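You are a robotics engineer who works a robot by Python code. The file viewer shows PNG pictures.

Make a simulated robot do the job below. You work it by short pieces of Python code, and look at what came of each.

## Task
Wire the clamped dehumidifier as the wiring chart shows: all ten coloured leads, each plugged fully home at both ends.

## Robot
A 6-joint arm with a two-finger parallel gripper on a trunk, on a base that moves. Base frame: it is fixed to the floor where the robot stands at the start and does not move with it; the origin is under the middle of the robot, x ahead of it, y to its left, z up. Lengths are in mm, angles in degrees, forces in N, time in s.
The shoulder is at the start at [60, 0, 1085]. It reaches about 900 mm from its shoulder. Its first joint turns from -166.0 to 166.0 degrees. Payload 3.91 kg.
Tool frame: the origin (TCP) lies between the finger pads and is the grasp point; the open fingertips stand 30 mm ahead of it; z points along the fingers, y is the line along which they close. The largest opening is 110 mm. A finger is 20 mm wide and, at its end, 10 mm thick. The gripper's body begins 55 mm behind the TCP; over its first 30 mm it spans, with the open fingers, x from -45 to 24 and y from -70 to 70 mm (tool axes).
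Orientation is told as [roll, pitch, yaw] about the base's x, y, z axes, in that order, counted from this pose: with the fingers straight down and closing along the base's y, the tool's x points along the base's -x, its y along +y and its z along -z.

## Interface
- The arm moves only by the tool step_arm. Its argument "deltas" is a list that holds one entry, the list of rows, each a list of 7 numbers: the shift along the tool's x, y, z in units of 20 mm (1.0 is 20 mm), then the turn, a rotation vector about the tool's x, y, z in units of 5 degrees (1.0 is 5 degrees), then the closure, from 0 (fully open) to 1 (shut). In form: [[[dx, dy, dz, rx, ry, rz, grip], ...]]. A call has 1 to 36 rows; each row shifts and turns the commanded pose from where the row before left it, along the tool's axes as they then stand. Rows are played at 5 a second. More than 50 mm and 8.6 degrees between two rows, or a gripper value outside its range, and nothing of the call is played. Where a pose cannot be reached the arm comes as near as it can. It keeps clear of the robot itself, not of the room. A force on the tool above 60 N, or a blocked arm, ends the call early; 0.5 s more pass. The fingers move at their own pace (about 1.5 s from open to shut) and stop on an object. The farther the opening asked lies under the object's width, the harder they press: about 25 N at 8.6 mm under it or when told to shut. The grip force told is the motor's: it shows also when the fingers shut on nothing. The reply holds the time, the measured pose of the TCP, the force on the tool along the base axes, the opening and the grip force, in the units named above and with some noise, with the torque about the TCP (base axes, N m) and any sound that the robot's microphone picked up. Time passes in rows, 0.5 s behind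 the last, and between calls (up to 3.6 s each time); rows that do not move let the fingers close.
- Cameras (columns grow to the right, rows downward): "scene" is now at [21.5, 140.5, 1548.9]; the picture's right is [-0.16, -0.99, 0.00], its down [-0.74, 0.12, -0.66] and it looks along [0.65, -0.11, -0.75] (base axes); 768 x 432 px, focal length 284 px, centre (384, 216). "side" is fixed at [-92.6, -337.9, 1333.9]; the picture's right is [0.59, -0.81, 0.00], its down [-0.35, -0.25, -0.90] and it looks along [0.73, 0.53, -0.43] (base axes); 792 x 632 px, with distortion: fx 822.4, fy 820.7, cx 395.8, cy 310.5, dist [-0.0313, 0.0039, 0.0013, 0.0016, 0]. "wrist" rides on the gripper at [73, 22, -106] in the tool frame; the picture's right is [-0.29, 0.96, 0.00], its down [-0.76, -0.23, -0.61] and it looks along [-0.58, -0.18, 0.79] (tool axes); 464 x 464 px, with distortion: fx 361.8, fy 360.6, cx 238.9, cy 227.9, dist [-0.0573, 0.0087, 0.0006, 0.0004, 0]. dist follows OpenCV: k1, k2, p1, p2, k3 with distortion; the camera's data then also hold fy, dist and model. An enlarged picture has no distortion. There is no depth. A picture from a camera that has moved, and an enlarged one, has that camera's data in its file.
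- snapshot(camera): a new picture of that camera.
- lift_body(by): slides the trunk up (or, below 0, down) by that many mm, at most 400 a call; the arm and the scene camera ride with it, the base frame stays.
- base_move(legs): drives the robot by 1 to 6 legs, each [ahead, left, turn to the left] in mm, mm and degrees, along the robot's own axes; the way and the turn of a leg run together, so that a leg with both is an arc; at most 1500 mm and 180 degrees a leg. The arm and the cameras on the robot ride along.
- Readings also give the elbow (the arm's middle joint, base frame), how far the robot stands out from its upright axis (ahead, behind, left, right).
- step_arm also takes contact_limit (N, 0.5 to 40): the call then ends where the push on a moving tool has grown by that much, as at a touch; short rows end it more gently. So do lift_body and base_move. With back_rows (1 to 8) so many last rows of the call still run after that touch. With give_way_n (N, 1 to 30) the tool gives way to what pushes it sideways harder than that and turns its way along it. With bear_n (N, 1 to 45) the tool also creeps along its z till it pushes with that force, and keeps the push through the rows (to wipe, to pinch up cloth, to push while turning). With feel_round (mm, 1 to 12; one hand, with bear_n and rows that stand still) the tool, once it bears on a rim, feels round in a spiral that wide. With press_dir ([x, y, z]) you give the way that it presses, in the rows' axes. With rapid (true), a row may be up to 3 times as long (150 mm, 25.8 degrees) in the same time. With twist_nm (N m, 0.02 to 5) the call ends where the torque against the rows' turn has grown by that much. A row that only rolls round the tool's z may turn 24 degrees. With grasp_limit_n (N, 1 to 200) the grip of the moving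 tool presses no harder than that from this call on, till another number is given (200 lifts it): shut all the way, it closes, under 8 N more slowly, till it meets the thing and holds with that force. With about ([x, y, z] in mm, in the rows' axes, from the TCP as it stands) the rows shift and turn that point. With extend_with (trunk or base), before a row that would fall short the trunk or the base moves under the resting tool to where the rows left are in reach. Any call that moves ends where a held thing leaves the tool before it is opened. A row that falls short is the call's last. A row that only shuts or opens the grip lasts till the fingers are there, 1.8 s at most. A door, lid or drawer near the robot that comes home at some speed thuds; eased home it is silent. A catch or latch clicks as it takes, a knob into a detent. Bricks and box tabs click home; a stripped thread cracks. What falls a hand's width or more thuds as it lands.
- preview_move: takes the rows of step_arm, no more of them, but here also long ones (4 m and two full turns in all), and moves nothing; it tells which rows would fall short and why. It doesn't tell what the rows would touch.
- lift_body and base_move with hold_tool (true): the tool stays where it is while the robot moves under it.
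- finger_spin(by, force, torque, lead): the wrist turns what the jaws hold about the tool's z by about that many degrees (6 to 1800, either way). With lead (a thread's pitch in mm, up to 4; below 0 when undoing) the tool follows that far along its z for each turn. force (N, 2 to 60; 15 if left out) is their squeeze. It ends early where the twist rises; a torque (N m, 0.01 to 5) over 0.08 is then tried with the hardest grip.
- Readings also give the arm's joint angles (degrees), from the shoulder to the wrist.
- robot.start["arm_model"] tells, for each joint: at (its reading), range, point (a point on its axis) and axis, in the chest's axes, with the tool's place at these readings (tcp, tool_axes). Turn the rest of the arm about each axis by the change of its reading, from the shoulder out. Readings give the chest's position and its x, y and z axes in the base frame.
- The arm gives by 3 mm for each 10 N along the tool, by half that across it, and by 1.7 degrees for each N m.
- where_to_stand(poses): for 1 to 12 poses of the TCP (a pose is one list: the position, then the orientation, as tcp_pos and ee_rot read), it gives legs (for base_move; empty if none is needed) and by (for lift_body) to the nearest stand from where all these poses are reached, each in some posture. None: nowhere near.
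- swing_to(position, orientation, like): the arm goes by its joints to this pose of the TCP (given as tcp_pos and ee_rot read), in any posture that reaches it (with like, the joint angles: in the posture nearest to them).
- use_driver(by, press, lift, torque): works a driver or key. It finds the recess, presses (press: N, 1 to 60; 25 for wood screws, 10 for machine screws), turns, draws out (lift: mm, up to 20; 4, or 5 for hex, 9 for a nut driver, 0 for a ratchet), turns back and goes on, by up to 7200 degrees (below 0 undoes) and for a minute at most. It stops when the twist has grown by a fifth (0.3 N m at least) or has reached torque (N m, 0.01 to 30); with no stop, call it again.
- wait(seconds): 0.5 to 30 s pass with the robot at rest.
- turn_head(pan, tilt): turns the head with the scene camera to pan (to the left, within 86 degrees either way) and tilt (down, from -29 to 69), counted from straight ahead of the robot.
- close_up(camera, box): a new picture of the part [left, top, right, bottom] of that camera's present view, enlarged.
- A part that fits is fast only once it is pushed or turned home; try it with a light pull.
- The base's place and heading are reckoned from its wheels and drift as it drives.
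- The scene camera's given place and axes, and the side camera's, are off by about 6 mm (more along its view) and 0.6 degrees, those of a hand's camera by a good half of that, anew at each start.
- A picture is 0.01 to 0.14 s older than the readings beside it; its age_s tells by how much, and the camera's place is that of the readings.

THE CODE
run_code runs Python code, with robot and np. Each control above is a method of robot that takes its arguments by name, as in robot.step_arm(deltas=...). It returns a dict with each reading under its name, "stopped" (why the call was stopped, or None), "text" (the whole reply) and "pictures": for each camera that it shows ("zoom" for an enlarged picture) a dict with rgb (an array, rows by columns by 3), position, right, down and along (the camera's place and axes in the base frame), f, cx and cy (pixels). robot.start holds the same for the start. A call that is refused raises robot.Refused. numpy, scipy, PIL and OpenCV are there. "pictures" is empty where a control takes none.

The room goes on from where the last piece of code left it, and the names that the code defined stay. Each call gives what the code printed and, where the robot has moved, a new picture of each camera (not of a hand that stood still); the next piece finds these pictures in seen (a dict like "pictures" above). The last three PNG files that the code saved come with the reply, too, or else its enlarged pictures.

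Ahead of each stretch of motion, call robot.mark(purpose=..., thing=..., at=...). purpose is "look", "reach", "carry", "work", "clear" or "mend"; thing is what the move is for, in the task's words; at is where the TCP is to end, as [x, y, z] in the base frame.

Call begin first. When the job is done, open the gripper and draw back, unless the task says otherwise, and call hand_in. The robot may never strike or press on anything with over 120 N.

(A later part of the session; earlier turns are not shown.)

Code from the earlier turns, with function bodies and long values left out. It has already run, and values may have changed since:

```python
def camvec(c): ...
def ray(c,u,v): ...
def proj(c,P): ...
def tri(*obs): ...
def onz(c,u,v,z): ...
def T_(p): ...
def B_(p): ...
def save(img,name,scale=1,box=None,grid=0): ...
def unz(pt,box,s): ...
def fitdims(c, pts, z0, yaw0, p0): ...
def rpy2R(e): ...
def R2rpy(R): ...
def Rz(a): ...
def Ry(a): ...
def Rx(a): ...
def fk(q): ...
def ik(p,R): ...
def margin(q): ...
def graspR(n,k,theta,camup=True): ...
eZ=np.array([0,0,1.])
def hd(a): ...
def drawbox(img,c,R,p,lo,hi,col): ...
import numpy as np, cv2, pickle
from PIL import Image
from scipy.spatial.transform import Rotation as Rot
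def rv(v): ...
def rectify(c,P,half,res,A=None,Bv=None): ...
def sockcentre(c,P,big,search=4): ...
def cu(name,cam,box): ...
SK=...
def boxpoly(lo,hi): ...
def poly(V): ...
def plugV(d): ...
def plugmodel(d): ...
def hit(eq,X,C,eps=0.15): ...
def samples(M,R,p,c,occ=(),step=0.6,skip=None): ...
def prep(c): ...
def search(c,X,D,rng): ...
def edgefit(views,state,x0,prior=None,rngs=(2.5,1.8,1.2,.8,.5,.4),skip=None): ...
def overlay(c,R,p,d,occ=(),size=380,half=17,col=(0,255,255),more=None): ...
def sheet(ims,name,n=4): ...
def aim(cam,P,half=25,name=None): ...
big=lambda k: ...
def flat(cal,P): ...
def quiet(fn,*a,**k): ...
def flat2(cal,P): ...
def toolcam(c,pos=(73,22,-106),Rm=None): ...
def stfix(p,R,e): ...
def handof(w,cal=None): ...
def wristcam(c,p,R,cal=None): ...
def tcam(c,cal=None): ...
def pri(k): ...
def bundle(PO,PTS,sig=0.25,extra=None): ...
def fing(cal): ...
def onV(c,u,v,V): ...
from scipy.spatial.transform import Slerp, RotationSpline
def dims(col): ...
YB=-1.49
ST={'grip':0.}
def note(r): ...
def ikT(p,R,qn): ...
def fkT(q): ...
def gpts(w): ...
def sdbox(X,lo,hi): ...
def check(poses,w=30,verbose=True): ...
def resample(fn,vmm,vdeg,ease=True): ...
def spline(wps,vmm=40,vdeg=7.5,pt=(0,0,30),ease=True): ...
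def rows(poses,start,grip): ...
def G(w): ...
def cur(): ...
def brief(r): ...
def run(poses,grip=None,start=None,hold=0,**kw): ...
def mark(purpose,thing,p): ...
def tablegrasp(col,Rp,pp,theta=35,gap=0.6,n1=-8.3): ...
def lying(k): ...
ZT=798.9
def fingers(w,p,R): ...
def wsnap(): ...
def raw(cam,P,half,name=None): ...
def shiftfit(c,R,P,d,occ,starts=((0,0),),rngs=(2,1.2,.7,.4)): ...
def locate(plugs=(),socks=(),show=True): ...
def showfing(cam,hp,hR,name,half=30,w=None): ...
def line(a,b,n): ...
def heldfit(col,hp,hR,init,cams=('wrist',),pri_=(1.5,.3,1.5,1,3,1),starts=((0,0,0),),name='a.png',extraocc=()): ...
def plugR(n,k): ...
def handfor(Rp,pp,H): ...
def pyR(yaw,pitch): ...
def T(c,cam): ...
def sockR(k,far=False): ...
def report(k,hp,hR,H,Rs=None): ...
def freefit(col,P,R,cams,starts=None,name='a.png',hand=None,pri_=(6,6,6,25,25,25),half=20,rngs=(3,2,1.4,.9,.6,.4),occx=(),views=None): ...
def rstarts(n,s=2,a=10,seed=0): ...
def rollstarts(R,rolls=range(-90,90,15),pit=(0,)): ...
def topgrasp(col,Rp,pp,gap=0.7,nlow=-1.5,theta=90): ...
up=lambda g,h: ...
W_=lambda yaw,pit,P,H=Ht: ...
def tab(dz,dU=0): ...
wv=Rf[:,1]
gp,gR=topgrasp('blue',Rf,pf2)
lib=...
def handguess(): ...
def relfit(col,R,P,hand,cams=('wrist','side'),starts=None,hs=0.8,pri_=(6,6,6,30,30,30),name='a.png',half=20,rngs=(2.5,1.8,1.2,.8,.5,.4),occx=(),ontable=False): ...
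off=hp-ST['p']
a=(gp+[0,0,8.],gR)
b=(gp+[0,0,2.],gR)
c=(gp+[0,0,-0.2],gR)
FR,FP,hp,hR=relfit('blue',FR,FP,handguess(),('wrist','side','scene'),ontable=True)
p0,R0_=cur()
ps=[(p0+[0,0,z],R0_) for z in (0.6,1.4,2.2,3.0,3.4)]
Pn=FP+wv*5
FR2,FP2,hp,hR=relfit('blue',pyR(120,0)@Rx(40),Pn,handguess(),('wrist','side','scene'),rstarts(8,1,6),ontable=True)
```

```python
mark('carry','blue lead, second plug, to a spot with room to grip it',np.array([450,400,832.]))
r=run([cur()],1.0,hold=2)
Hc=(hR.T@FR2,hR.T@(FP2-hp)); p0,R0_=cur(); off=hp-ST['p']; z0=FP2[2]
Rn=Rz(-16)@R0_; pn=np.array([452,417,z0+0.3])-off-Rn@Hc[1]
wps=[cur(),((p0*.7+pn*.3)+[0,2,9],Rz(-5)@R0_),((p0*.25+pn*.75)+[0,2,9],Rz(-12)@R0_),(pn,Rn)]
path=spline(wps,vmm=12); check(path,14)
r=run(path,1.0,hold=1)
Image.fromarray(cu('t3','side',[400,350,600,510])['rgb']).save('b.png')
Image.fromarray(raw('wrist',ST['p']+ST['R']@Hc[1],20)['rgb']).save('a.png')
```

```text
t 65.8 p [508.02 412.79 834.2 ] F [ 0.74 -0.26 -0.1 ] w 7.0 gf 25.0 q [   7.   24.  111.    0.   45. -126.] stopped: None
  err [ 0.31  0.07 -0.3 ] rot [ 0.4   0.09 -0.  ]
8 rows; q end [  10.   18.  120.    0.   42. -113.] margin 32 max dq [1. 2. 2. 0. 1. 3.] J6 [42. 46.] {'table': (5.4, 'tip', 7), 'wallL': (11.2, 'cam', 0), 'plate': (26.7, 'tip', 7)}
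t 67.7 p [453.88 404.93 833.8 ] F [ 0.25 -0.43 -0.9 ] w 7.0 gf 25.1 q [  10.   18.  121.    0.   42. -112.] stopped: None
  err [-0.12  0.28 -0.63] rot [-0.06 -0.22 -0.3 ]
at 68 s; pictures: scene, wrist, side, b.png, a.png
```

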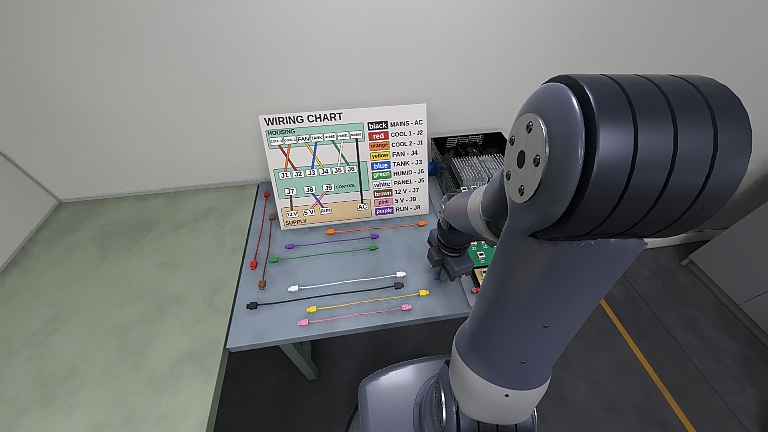

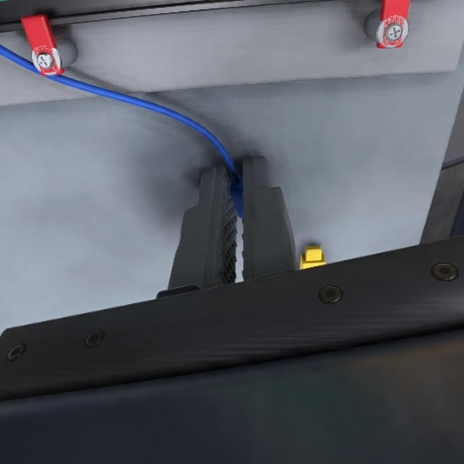

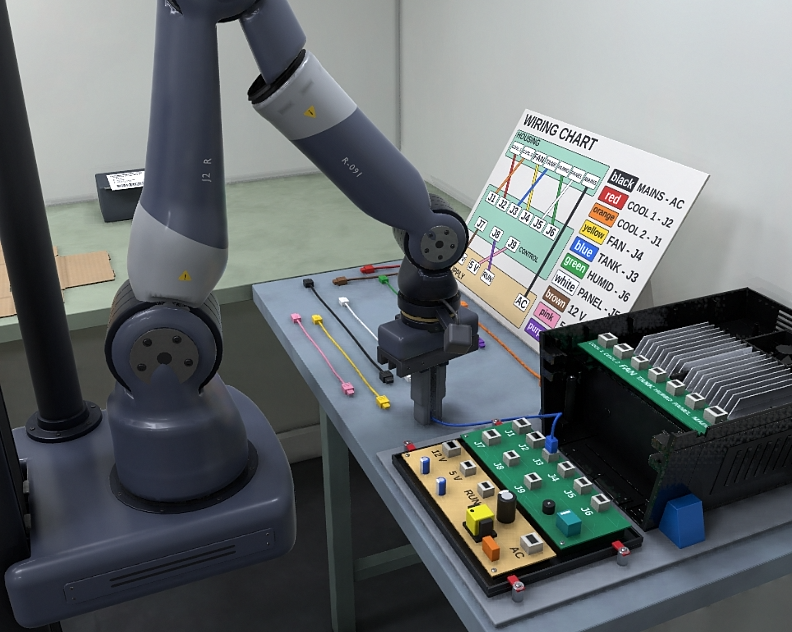

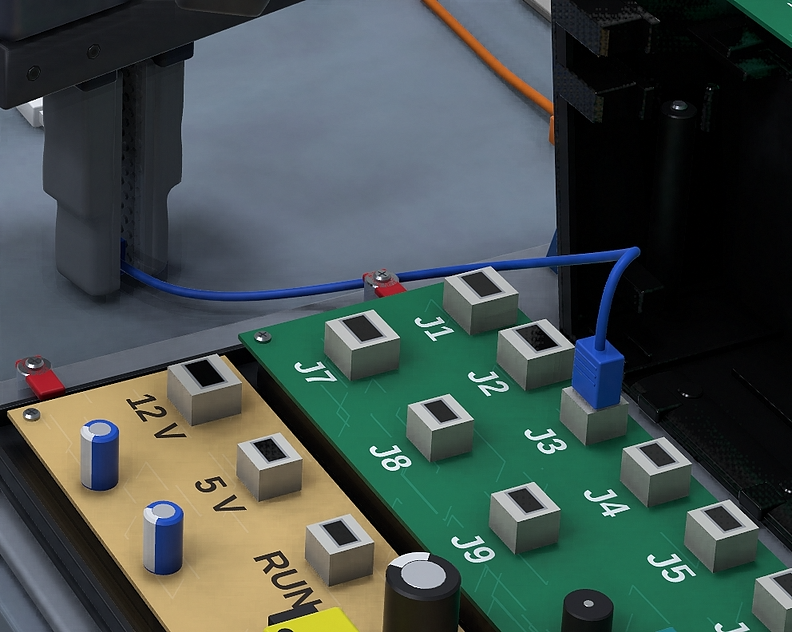

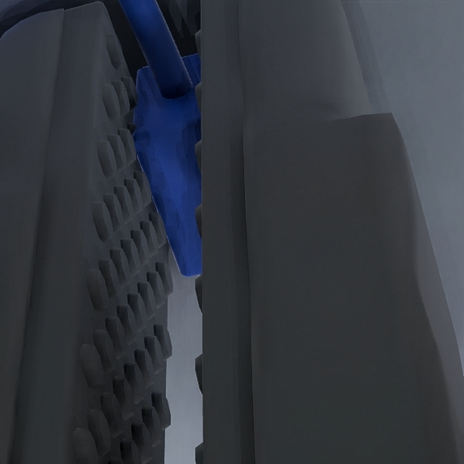

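```python
def sidegrasp(col,n,pp,theta,camup,gap=0.9,n2=-1.5,up=eZ):
    """plug on its narrow side; pp = middle of the body's front face"""
    d=dims(col); R=graspR(n,up,theta,camup); t=np.radians(theta)
    c1=pp+n*(n2-20*np.sin(t))+up*(-d[1]/2+gap)
    return c1-R@np.array([-10 if camup else 10,0,30.]),R
hp,hR=handguess(); hp=ST['p']+off*0.6
Hs=(Hc[0]@np.eye(3),Hc[1].copy()); 
Rs0=np.array([[-1,0,0],[0,0,-1.],[0,-1,0]]).T; print(np.linalg.det(Rs0))
if np.linalg.det(Rs0)<0: Rs0[:,2]*=-1
P_=hp+hR@np.array([-11.1,0,25.]); FRs,FPs,hp2,hR2=relfit('blue',hR@Rs0,P_,(hp,hR),('wrist','side','scene'),rstarts(6,1,3),pri_=(2,2,2,5,5,5))
print(hR2.T@(FPs-hp2),hp2-ST['p'])
n=-hR2[:,0].copy(); n[2]=0; n/=np.linalg.norm(n); pp=FPs.copy(); pp[2]=ZT+5.9
gp,gR=sidegrasp('blue',n,pp,58,False)
Rp=np.array([n,-eZ,np.cross(n,-eZ)]).T; Hs=(gR.T@Rp,gR.T@(pp-gp)); print(Hs)
path=spline([(hp2,hR2),(lambda s:(s[0]+[0,0,1.5],s[1]))(spline([(hp2,hR2),(gp,gR)],vmm=1000,vdeg=16.5,pt=(10,0,30),ease=False)[0]),(gp,gR)],pt=(10,0,30),vdeg=5); check(path,12)
print([round(float((p+R@np.array([10,0,30.]))[2]-ZT),1) for p,R in path])
def insR(k,H,heading):
    """socket pose for which the hand leans toward this heading"""
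    c=[pyR(YB+a,90) for a in (0,180)]; return max(c,key=lambda Rp:-(Rp@H[0].T)[:,2]@hd(heading))
g=handfor(insR('TANK',Hs,90),SK['TANK'],Hs); check([g],12)
```

```text
1.0
plug [452.14 417.18 807.92] ypr [104.35  -4.03  90.62] hand shift [ 0.01 -0.04 -0.07] score [0.32 0.52 0.61] [1.01, 1.01, 0.93]
[-11.58   0.16  23.6 ] [ 0.52  0.82 -2.31]
(array([[-0.85,  0.53, -0.  ],
       [-0.  ,  0.  ,  1.  ],
       [ 0.53,  0.85, -0.  ]]), array([-8.31, -0.  , 35.54]))
9 rows; q end [  29.   31.  110.   27.   64. -148.] margin 24 max dq [3. 2. 2. 5. 4. 7.] J6 [42. 64.] {'table': (0.9, 'tip', 8), 'wallL': (13.5, 'body', 8), 'boards': (34.8, 'cam', 8), 'plate': (22.7, 'finger', 8), 'clamps': (20.0, 'finger', 8)}
[2.7, 3.0, 3.2, 3.2, 3.2, 2.7, 1.9, 1.3, 0.9]
1 rows; q end [  4.  37.  87. -64.  71. -62.] margin 44 max dq [ 7. 19. 34. 64. 29. 51.] J6 [71. 71.] {'housing': (0.6, 'tip', 0), 'wallL': (12.9, 'conn', 0)}
at 68 s; pictures: a.png
```

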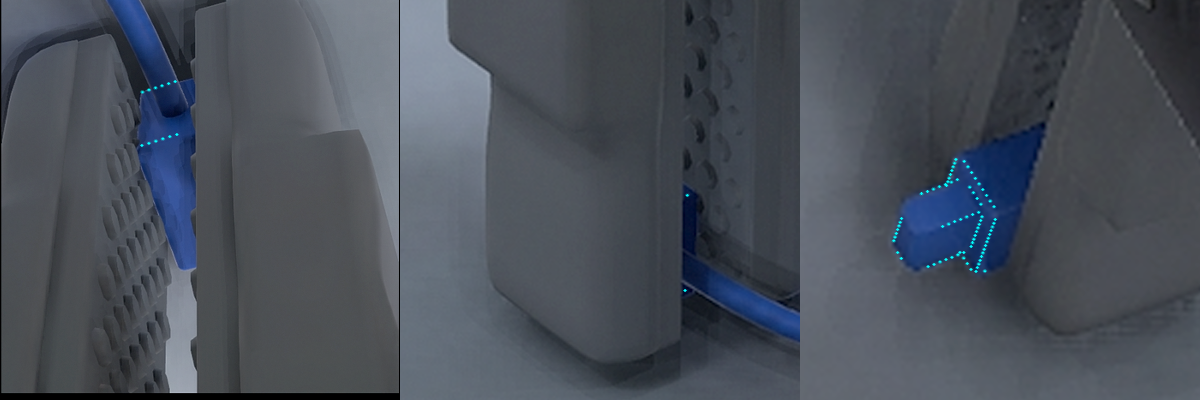

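```python
low=(hp2+[0,0,-2.0],hR2)
midp=spline([low,(gp,gR)],vmm=1000,vdeg=16.5,pt=(10,0,30),ease=False)[0]
path=[low,low]+spline([low,(midp[0]+[0,0,1.],midp[1]),(gp+[0,0,.5],gR)],pt=(10,0,30),vdeg=6)
mark('reach','blue lead, second plug',gp)
r=run(path,[1.0]+[G(11.5)]*(len(path)-1),start=(hp2,hR2),hold=1)
FRs,FPs,hp,hR=relfit('blue',Rp,pp,handguess(),('wrist','side','scene'),rstarts(8,1.5,5),ontable=True)
print(hR.T@(FPs-hp),Hs[1],hp-gp)
```

```text
t 70.2 p [457.02 389.6  833.  ] F [ 0.58 -0.59  0.3 ] w 11.8 gf 0.0 q [  29.   30.  110.   26.   65. -148.] stopped: None
  err [ 0.06 -2.16  1.96] rot [0.07 0.19 0.26]
plug [449.   416.37 804.84] ypr [120.82   3.09 -89.28] hand shift [ 4.96  3.56 -0.07] score [0.28 0.93 0.89] [1.81, 1.69, 1.68]
[-5.64  8.76 36.78] [-8.31 -0.   35.54] [5.29 2.42 2.47]
at 70 s; pictures: scene, wrist, side, a.png
```

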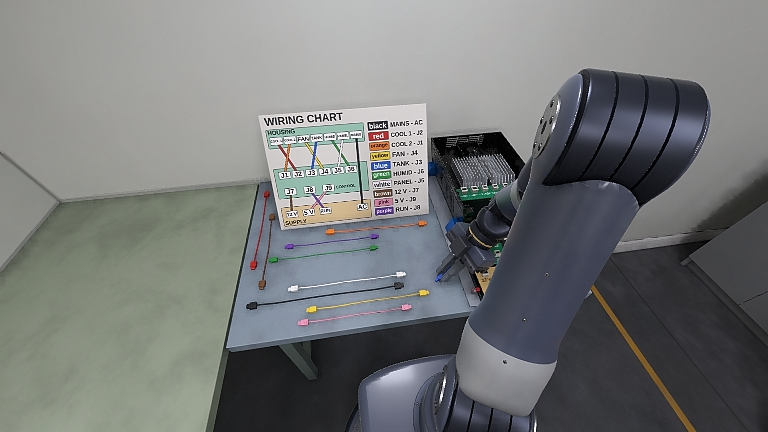

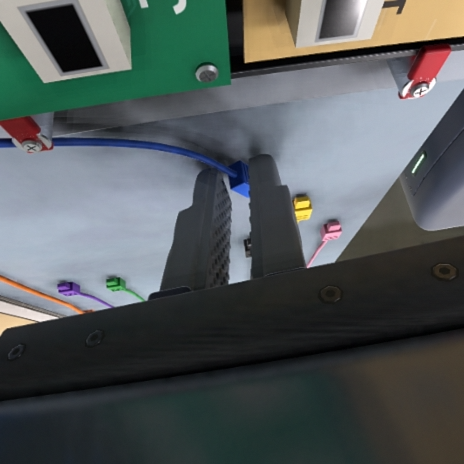

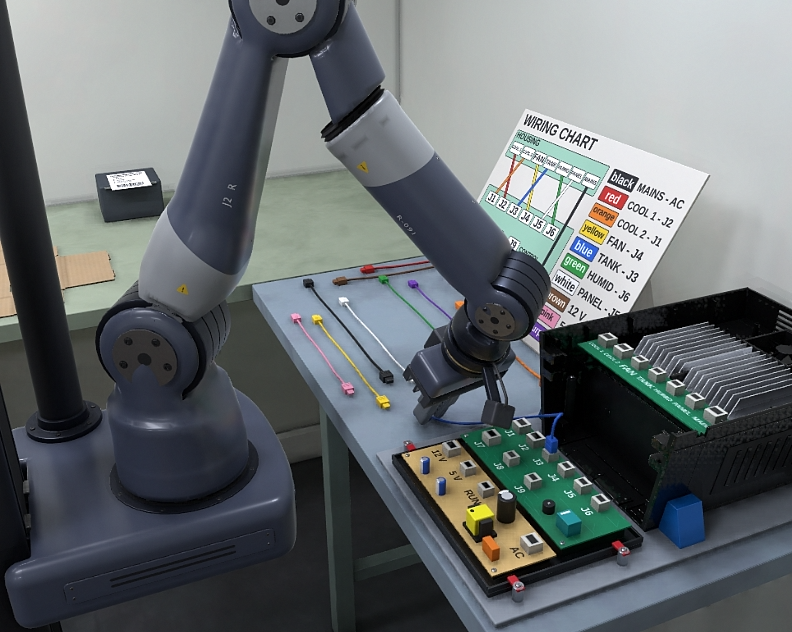

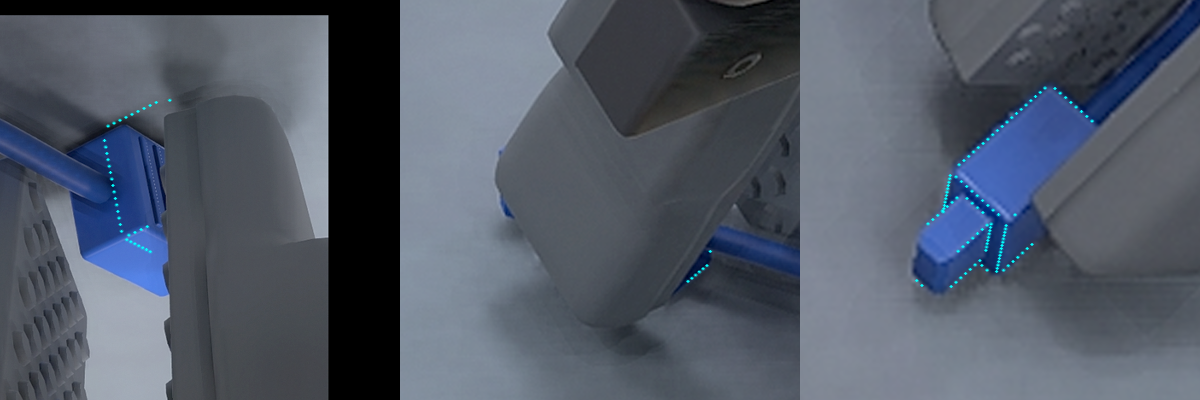

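```python
hg=handguess()
FRs,FPs,hp,hR=relfit('blue',FRs,FPs,hg,('wrist','side','scene'),rstarts(8,.7,3),ontable=True,rngs=(1.5,1.1,.8,.5,.4),pri_=(1,1,1,5,5,5))
print(hR.T@(FPs-hp),Hs[1],hp-gp)
showfing('scene',hp,hR,'b.png',half=22); showfing('side',hp,hR,'c.png',half=22)
```

```text
plug [448.99 416.38 804.85] ypr [121.09   2.37 -89.16] hand shift [ 0.86 -1.52  0.99] score [0.76 0.93 0.84] [2.54, 2.54, 2.54]
[-8.66  3.78 39.91] [-8.31 -0.   35.54] [ 1.19 -2.66  3.53]
at 70 s; pictures: a.png, b.png, c.png
```

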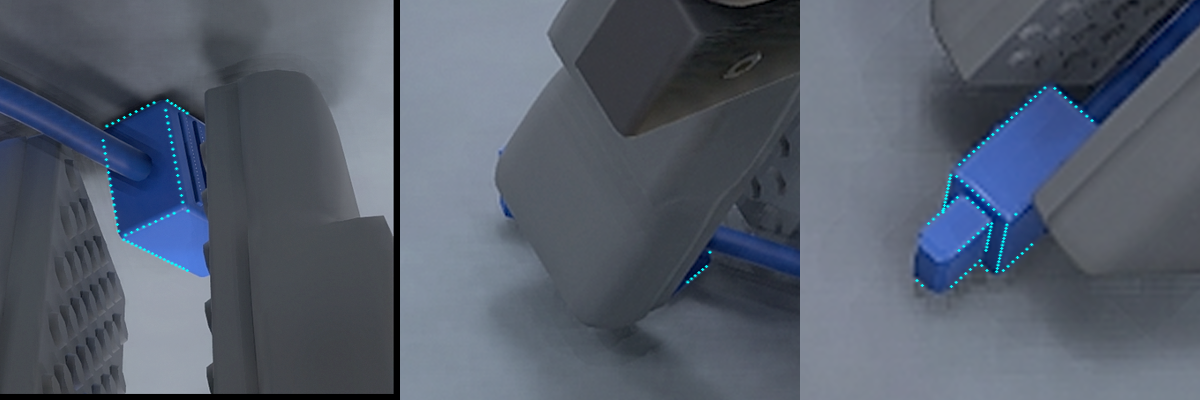

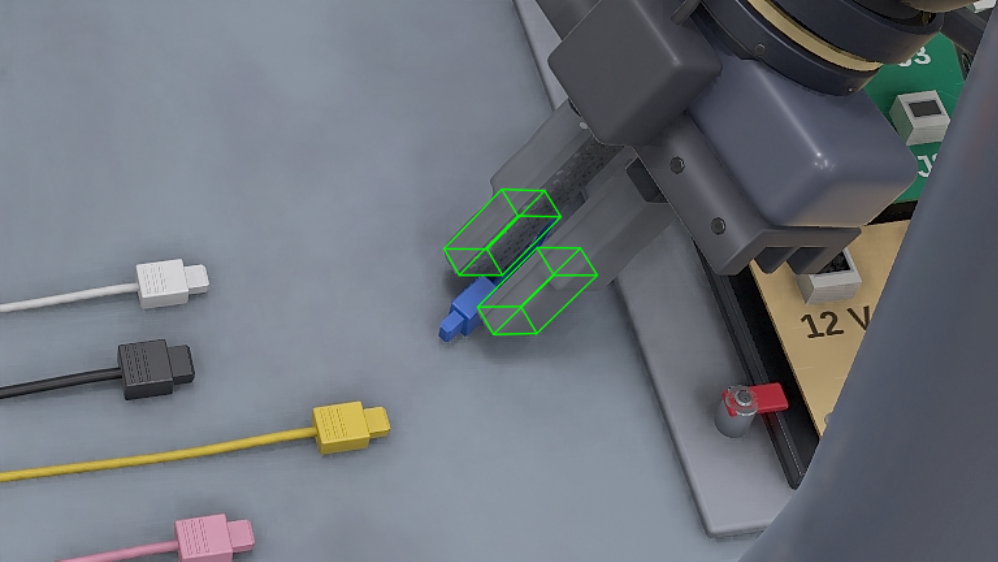

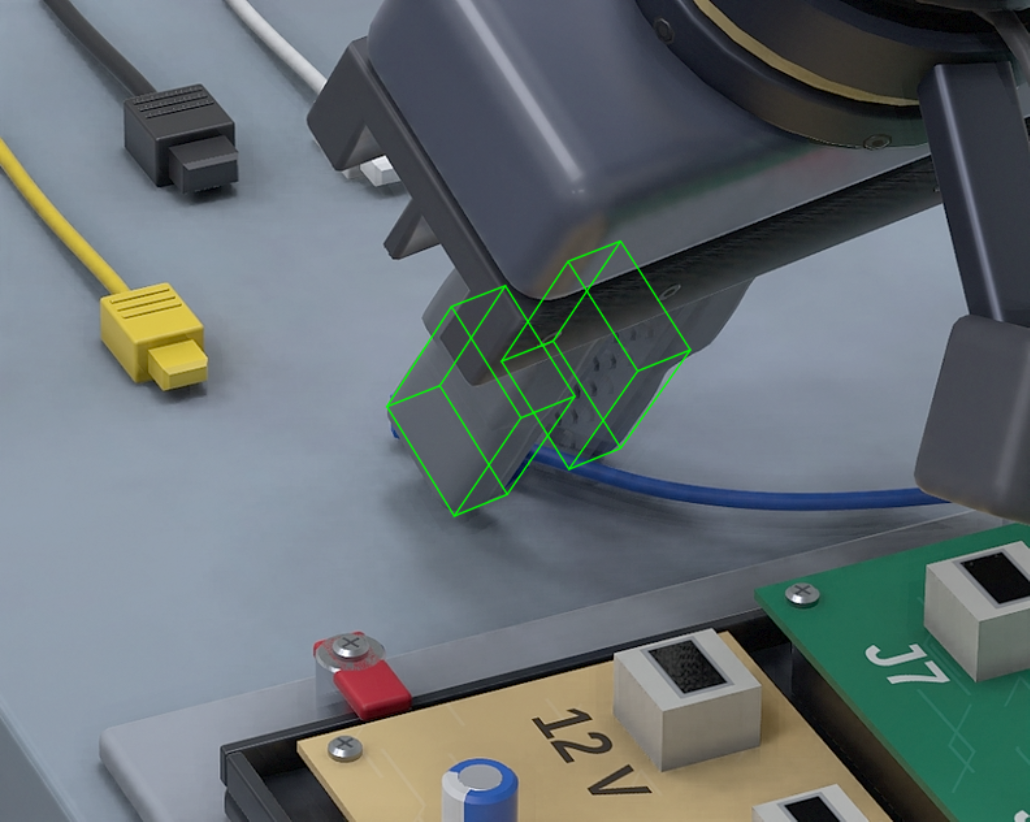

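```python
n2=hd(111); pp=FPs.copy()
gp,gR=sidegrasp('blue',n2,pp+Rz(90)@n2*(-1.2),58,False,gap=2.7,n2=1.3)
path=line((hp,hR),(gp,gR),4); check(path,12)
r=run(path,G(11.5),start=(hp,hR),contact_limit=4)
Rp=np.array([n2,-eZ,np.cross(n2,-eZ)]).T
FRs,FPs,hp,hR=relfit('blue',FRs,FPs,handguess(),('wrist','side','scene'),rstarts(8,.7,3),ontable=True,rngs=(1.5,1.1,.8,.5,.4),pri_=(1,1,1,5,5,5))
print(hR.T@(FPs-hp),gR.T@(pp-gp),hp-gp)
```

```text
4 rows; q end [  26.   32.  108.   23.   67. -152.] margin 20 max dq [1. 1. 1. 1. 1. 1.] J6 [66. 67.] {'table': (2.7, 'tip', 3), 'wallL': (6.9, 'body', 1), 'plate': (23.4, 'tip', 0), 'clamps': (20.7, 'finger', 0)}
t 71.6 p [458.52 396.29 832.1 ] F [ 0.41 -0.11  0.  ] w 11.8 gf 0.1 q [  26.   32.  108.   22.   67. -152.] stopped: None
  err [ 0.14  1.03 -0.29] rot [ 0.03  0.19 -0.19]
plug [449.63 417.38 805.16] ypr [127.02  -0.   -98.  ] hand shift [ 1.23  5.21 -4.33] score [0.65 0.35 0.48] [1.45, 1.34, 1.33]
[-3.87  3.48 28.81] [-4.98  1.2  35.59] [ 1.17  6.01 -4.89]
at 72 s; pictures: scene, wrist, side, a.png
```

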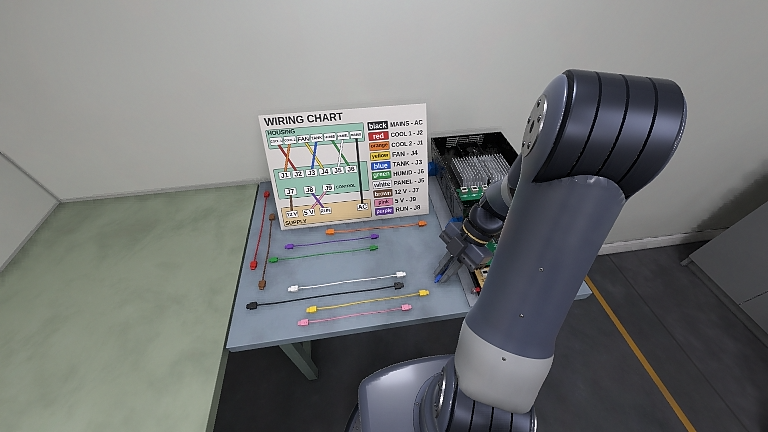

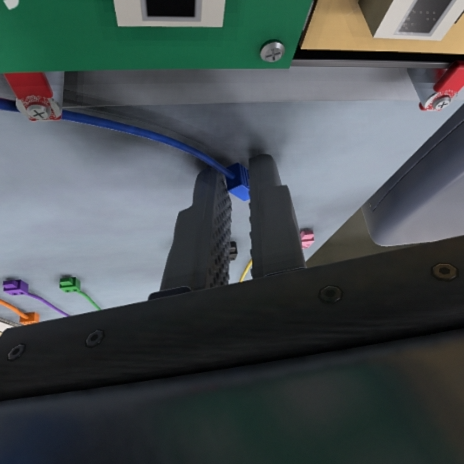

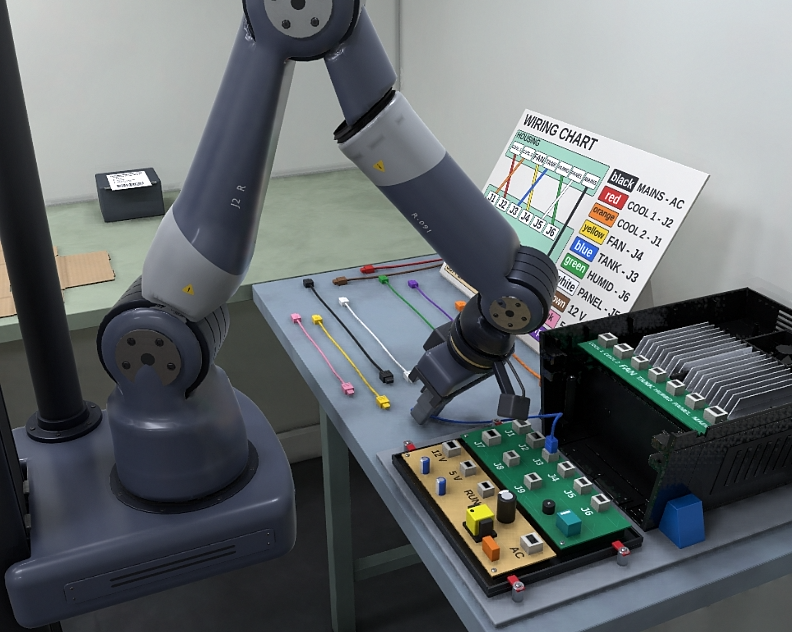

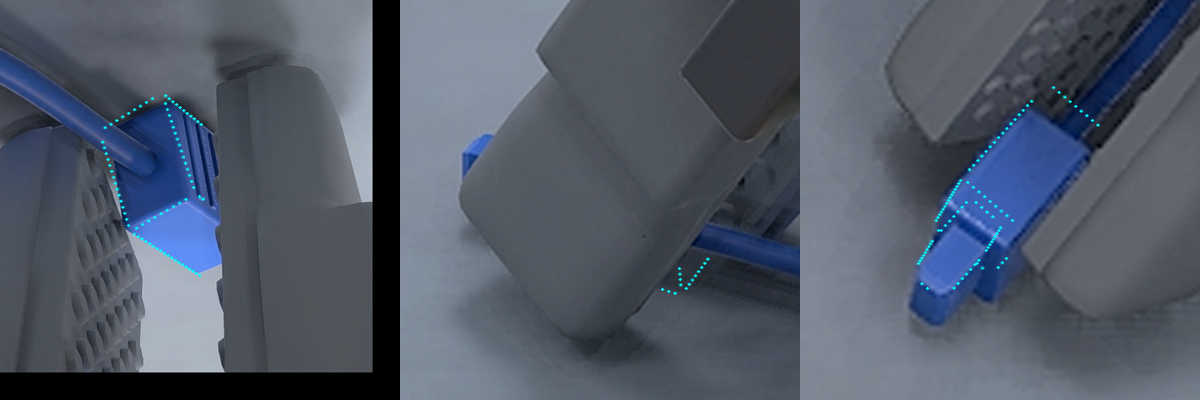

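```python
hg=handguess()
FRs,FPs,hp,hR=relfit('blue',pyR(132,0)@Rx(-90),np.array([445.5,417.5,804.8]),hg,('wrist','side','scene'),rstarts(14,1.5,4),ontable=True,rngs=(1.8,1.2,.8,.5,.4),pri_=(3,3,3,8,8,8),hs=0.6)
print(hR.T@(FPs-hp),gR.T@(pp-gp),hp-gp)
```

```text
plug [447.   419.29 804.93] ypr [128.5   -0.43 -90.11] hand shift [ 0.39 -0.85 -0.17] score [0.8  0.83] [1.63, 1.63, 1.63]
[-8.39  2.3  36.82] [-4.98  1.2  35.59] [ 0.33 -0.05 -0.73]
at 72 s; pictures: a.png
```

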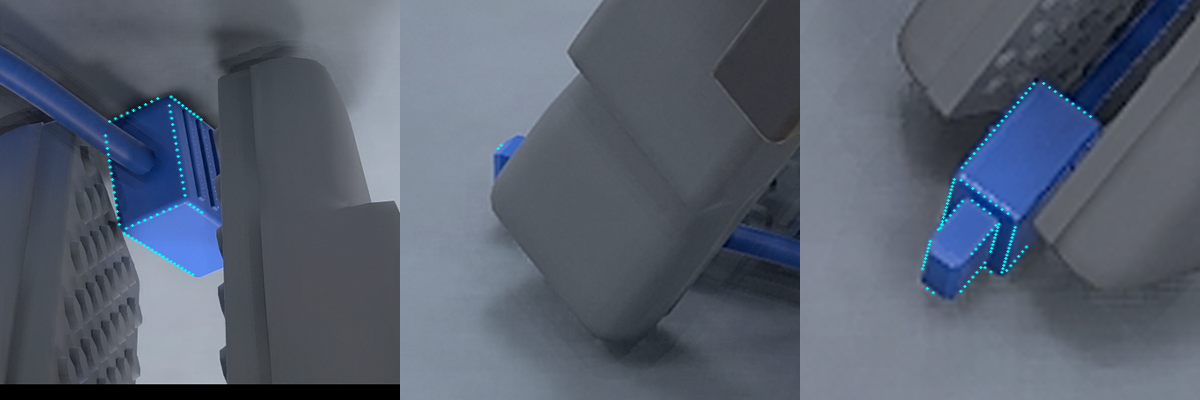

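```python
r=run([cur()],1.0,hold=3)
hg=handguess(); hp=hg[0]+np.array([.39,-.85,-.17]); hR=hg[1]
H0=(Hs[0],np.array([-8.6,0,37.]))
Hb=heldfit('blue',hp,hR,H0,('wrist','scene'),starts=((0,0,0),(1,0,0),(-1,0,0)),pri_=(2,2,.4,1,1,4))
print(Hb, np.degrees(np.arccos(Hb[0][2,0])))
Rt=insR('TANK',Hb,90); gT=handfor(Rt,SK['TANK']+[0,0,19],Hb)
p0,R0_=cur(); sl=Slerp([0,1],Rot.from_matrix([R0_,gT[1]]))
def via(P,R,H): return np.array(P,float)-R@H[1],R
wps=[cur(),(p0+[0,-4,30],R0_),via([480,385,905],sl(.25).as_matrix(),Hb),via([540,315,975],sl(.62).as_matrix(),Hb),via([600,245,975],sl(.92).as_matrix(),Hb),gT]
path=spline(wps,vmm=20,vdeg=6); Q=check(path,8); print(np.round(Q[::3]))
print([round(float(np.linalg.norm(p+R@(Hb[1]-Hb[0][:,0]*14.5)-(SK['J3']+[0,0,14.5])))) for p,R in path])
```

```text
t 77.5 p [457.97 396.43 831.8 ] F [-0.46  0.19  0.5 ] w 7.4 gf 13.8 q [  26.   32.  108.   22.   67. -152.] stopped: None
  err [-0.55  0.14 -0.3 ] rot [-0.06  0.16  0.21]
held: shift n,w,k / rot [ 1.49 -0.05 -0.01  0.5   0.11  0.53] score [0.74 0.87]
(array([[-0.84,  0.54, -0.01],
       [-0.  ,  0.01,  1.  ],
       [ 0.54,  0.84, -0.01]]), array([-9.89, -0.01, 37.75])) 57.46696244413887
22 rows; q end [  4.  34.  86. -62.  72. -65.] margin 21 max dq [2. 3. 2. 6. 3. 5.] J6 [68. 75.] {'table': (8.5, 'tip', 0), 'housing': (17.6, 'tip', 21), 'wallL': (10.1, 'body', 1), 'plate': (29.3, 'tip', 0), 'clamps': (26.2, 'finger', 0)}
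[[  26.   31.  107.   22.   68. -151.]
 [  26.   23.  105.   19.   75. -146.]
 [  20.   16.  101.    8.   74. -130.]
 [  13.   12.   97.   -6.   74. -115.]
 [   8.   13.   91.  -22.   75. -102.]
 [   5.   19.   90.  -40.   72.  -87.]
 [   3.   28.   87.  -56.   73.  -73.]
 [   4.   34.   86.  -62.   72.  -65.]]
[178, 174, 169, 162, 155, 149, 144, 140, 139, 141, 144, 148, 150, 148, 148, 148, 152, 158, 159, 153, 150, 149]
at 78 s; pictures: scene, wrist, side, a.png
```

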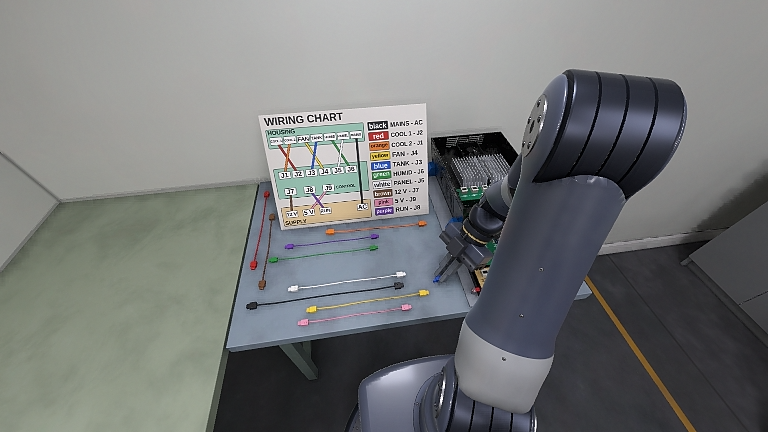

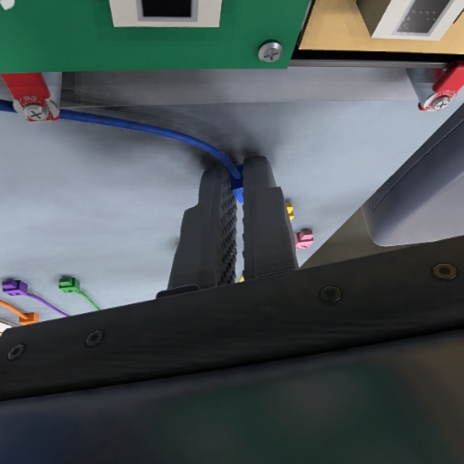

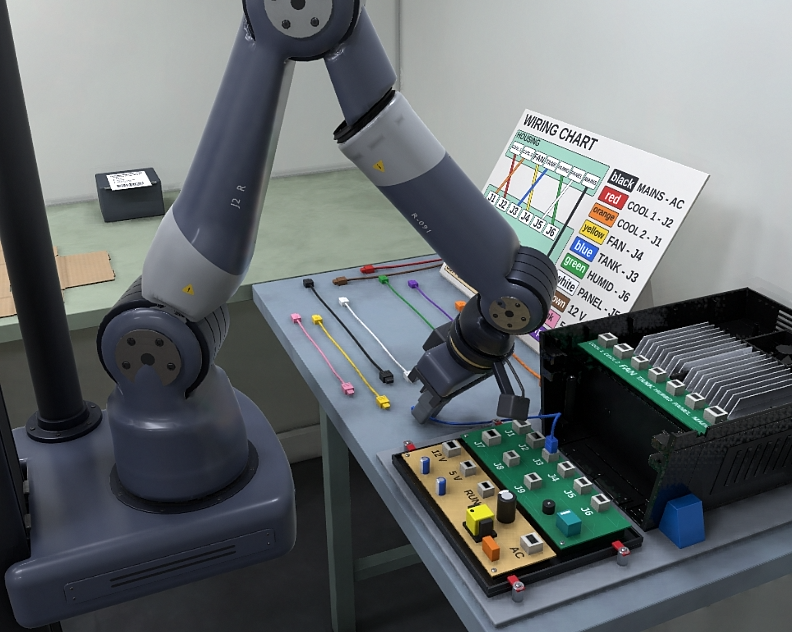

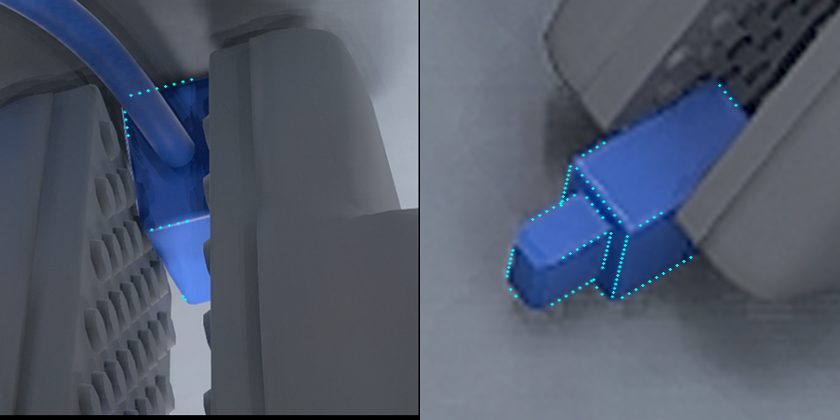

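```python
mark('carry','blue lead to TANK',handfor(Rt,SK['TANK'],Hb)[0])
r=run([cur()]*2+path[:9],1.0)
Image.fromarray(cu('t3','side',[400,280,640,472])['rgb']).save('b.png')
```

```text
t 80.3 p [496.51 360.55 961.4 ] F [-0.22 -0.02 -0.3 ] w 7.4 gf 12.8 q [  16.   12.   99.   -1.   73. -120.] stopped: None
  err [-0.87 -0.99 -0.71] rot [ 0.05 -0.13 -0.25]
at 80 s; pictures: scene, wrist, side, b.png
```

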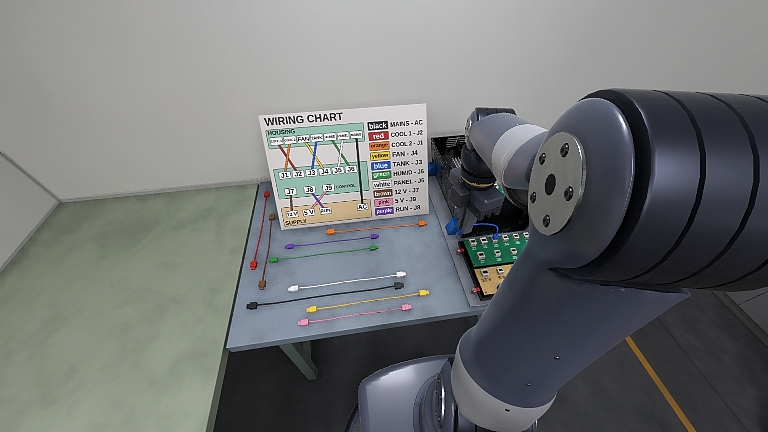

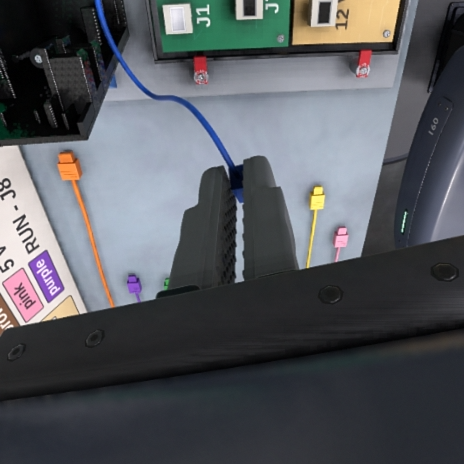

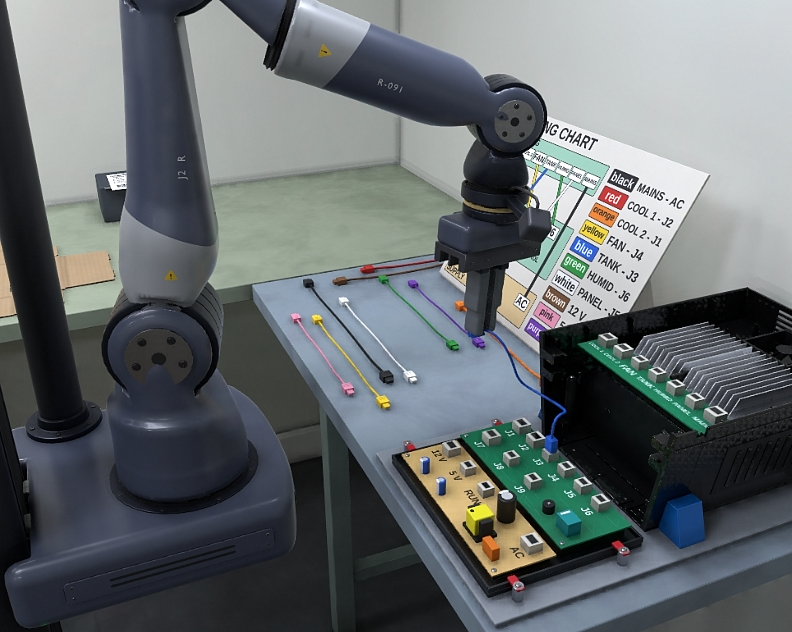

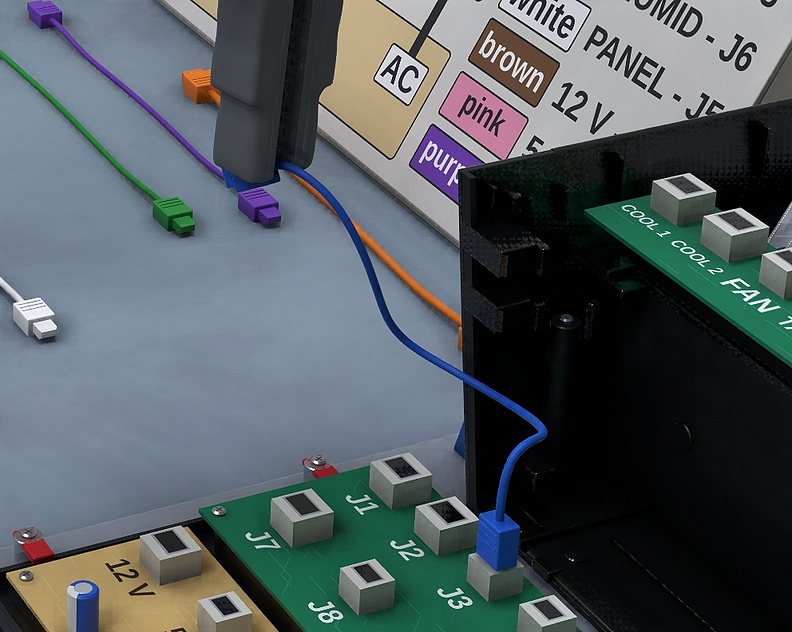

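```python
r=run(path[9:],1.0,start=path[8],hold=2,grasp_limit_n=25)
hp,hR=locate(socks=['COOL1','COOL2','FAN','TANK','HUMID','PANEL','MAINS','J1','J2','J4','J5','J6'],show=False)
Hb2=heldfit('blue',hp,hR,Hb,('wrist','side'),starts=((0,0,0),(1,0,0),(-1,0,0)),pri_=(1.5,1.5,.4,1,1,3))
report('TANK',hp,hR,Hb,Rt);report('TANK',hp,hR,Hb2,Rt)
Image.fromarray(cu('t3','side',[500,270,740,462])['rgb']).save('b.png')
```

```text
t 83.6 p [625.65 250.23 968.2 ] F [ 0.54  0.67 -0.1 ] w 7.4 gf 13.1 q [  4.  34.  86. -62.  71. -66.] stopped: None
  err [-0.25  0.38  1.46] rot [ 0.17 -0.06  0.1 ]
   HUMID score 0.72 [-0.16 -1.97  0.  ]
   PANEL score 0.84 [-0.55 -0.21  0.  ]
   MAINS score 0.94 [-0.1  -0.27  0.  ]
   J4 score 0.93 [-0.43 -0.04  0.  ]
   J5 score 0.93 [-0.4  -0.11  0.  ]
   J6 score 0.93 [-0.33 -0.24  0.  ]
hand corr [ 0.12  0.28 -0.5  -0.13 -0.04  0.01] res 1.3367163997721594 true-reading [-0.54  1.08 -0.64] [-0.31 -0.11  0.25]
held: shift n,w,k / rot [-0.03 -0.2  -0.12 -1.26  0.42 -1.67] score [0.69 0.91]
tip-socket [-0.52  1.37 12.59] rot [-0.14 -0.17  0.36]
tip-socket [-0.34  1.78 12.62] rot [ 1.52 -0.63  1.62]
at 84 s; pictures: scene, wrist, side, a.png, b.png
```

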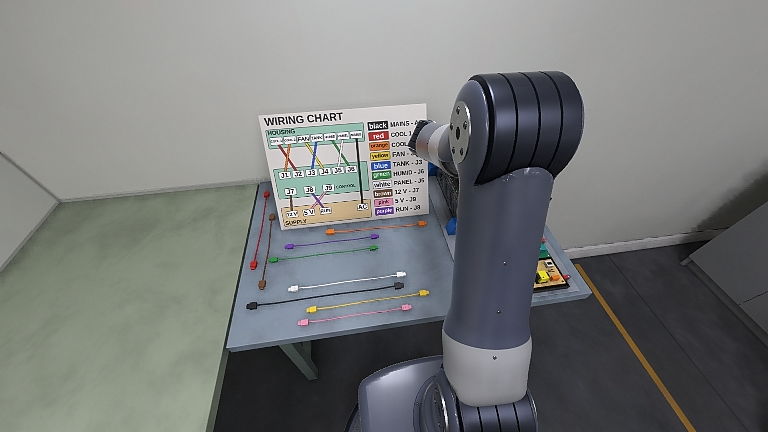

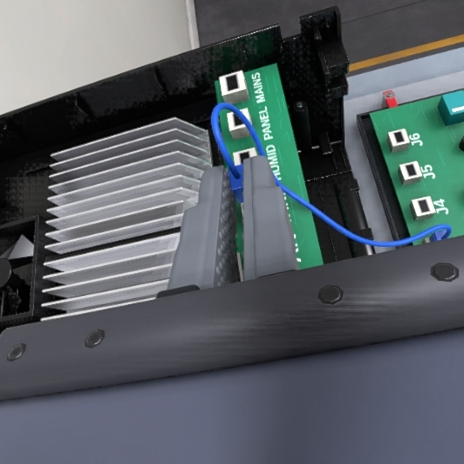

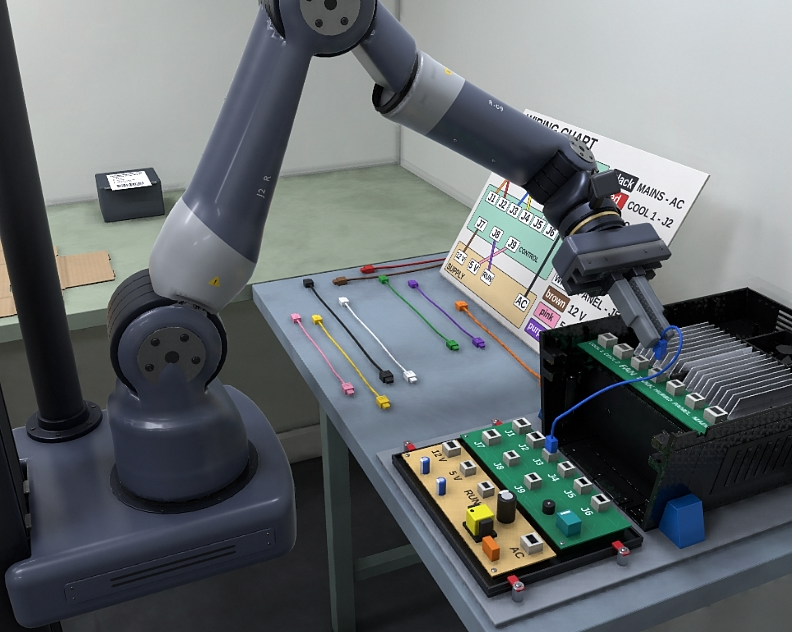

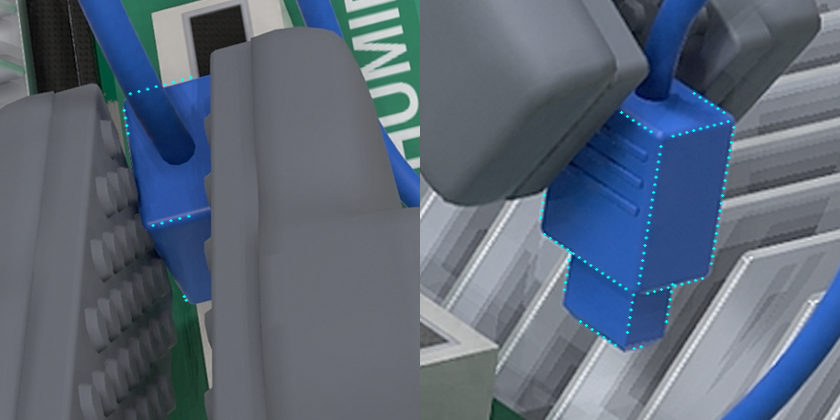

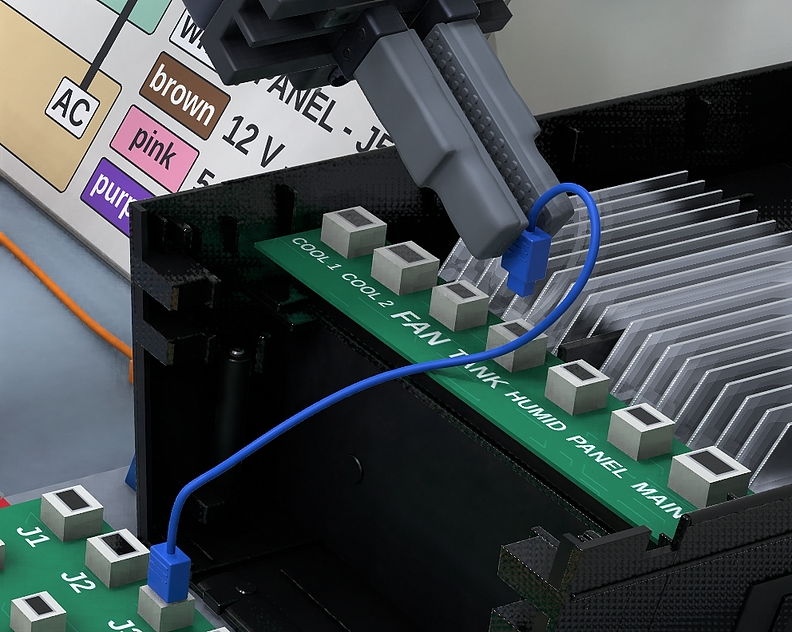

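```python
src=open('lib4.py').read().replace("o[1]>.7","o[1]>.86").replace("print('  ',k,'score %.2f'%sc,Q-P)","None").replace("print('hand corr',x,","print('used',[o[1] for o in O],").replace("LOC=[]","").replace("NH=[3]","")
exec(src)
HS=['COOL1','COOL2','FAN','TANK','HUMID','PANEL','MAINS']; JS=['J%d'%i for i in range(1,10)]; SS=['12V','5V','RUN','AC']
Hb=Hb2
def tipgoal(k,hp,hR,H,Rs,h,keeprot=False):
    """hand pose that puts the nose tip h above the socket's mouth"""
    R=hR if keeprot else Rs@H[0].T
    return SK[k]+[0,0,h]-R@(H[1]+H[0][:,0]*7.3),R
tg=tipgoal('TANK',hp,hR,Hb,Rt,2.5)
r=run(line((hp,hR),tg,4),1.0,start=(hp,hR),hold=1)
hp,hR=locate(socks=['HUMID','PANEL','MAINS','J4','J5','J6'],show=False)
Hb2=heldfit('blue',hp,hR,Hb,('wrist','side'),pri_=(1.5,1.5,.4,1,1,3))
report('TANK',hp,hR,Hb2,Rt)
```

```text
t 84.8 p [626.75 249.95 956.2 ] F [-0.24 -0.38  0.  ] w 7.4 gf 13.3 q [  3.  36.  86. -64.  73. -63.] stopped: None
  err [ 0.16 -0.51 -0.53] rot [ 0.03 -0.06 -0.32]
used ['HUMID', 'MAINS', 'J4', 'J5', 'J6'] res 0.04584238832919754 true-reading [ 0.47  0.27 -0.6 ] [-0.01 -0.11  0.22]
held: shift n,w,k / rot [-0.45 -0.32  0.33  0.27 -0.39 -0.2 ] score [0.69 0.89]
tip-socket [0.32 0.14 1.8 ] rot [ 0.24  0.21 -0.36]
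at 85 s; pictures: scene, wrist, side, a.png
```

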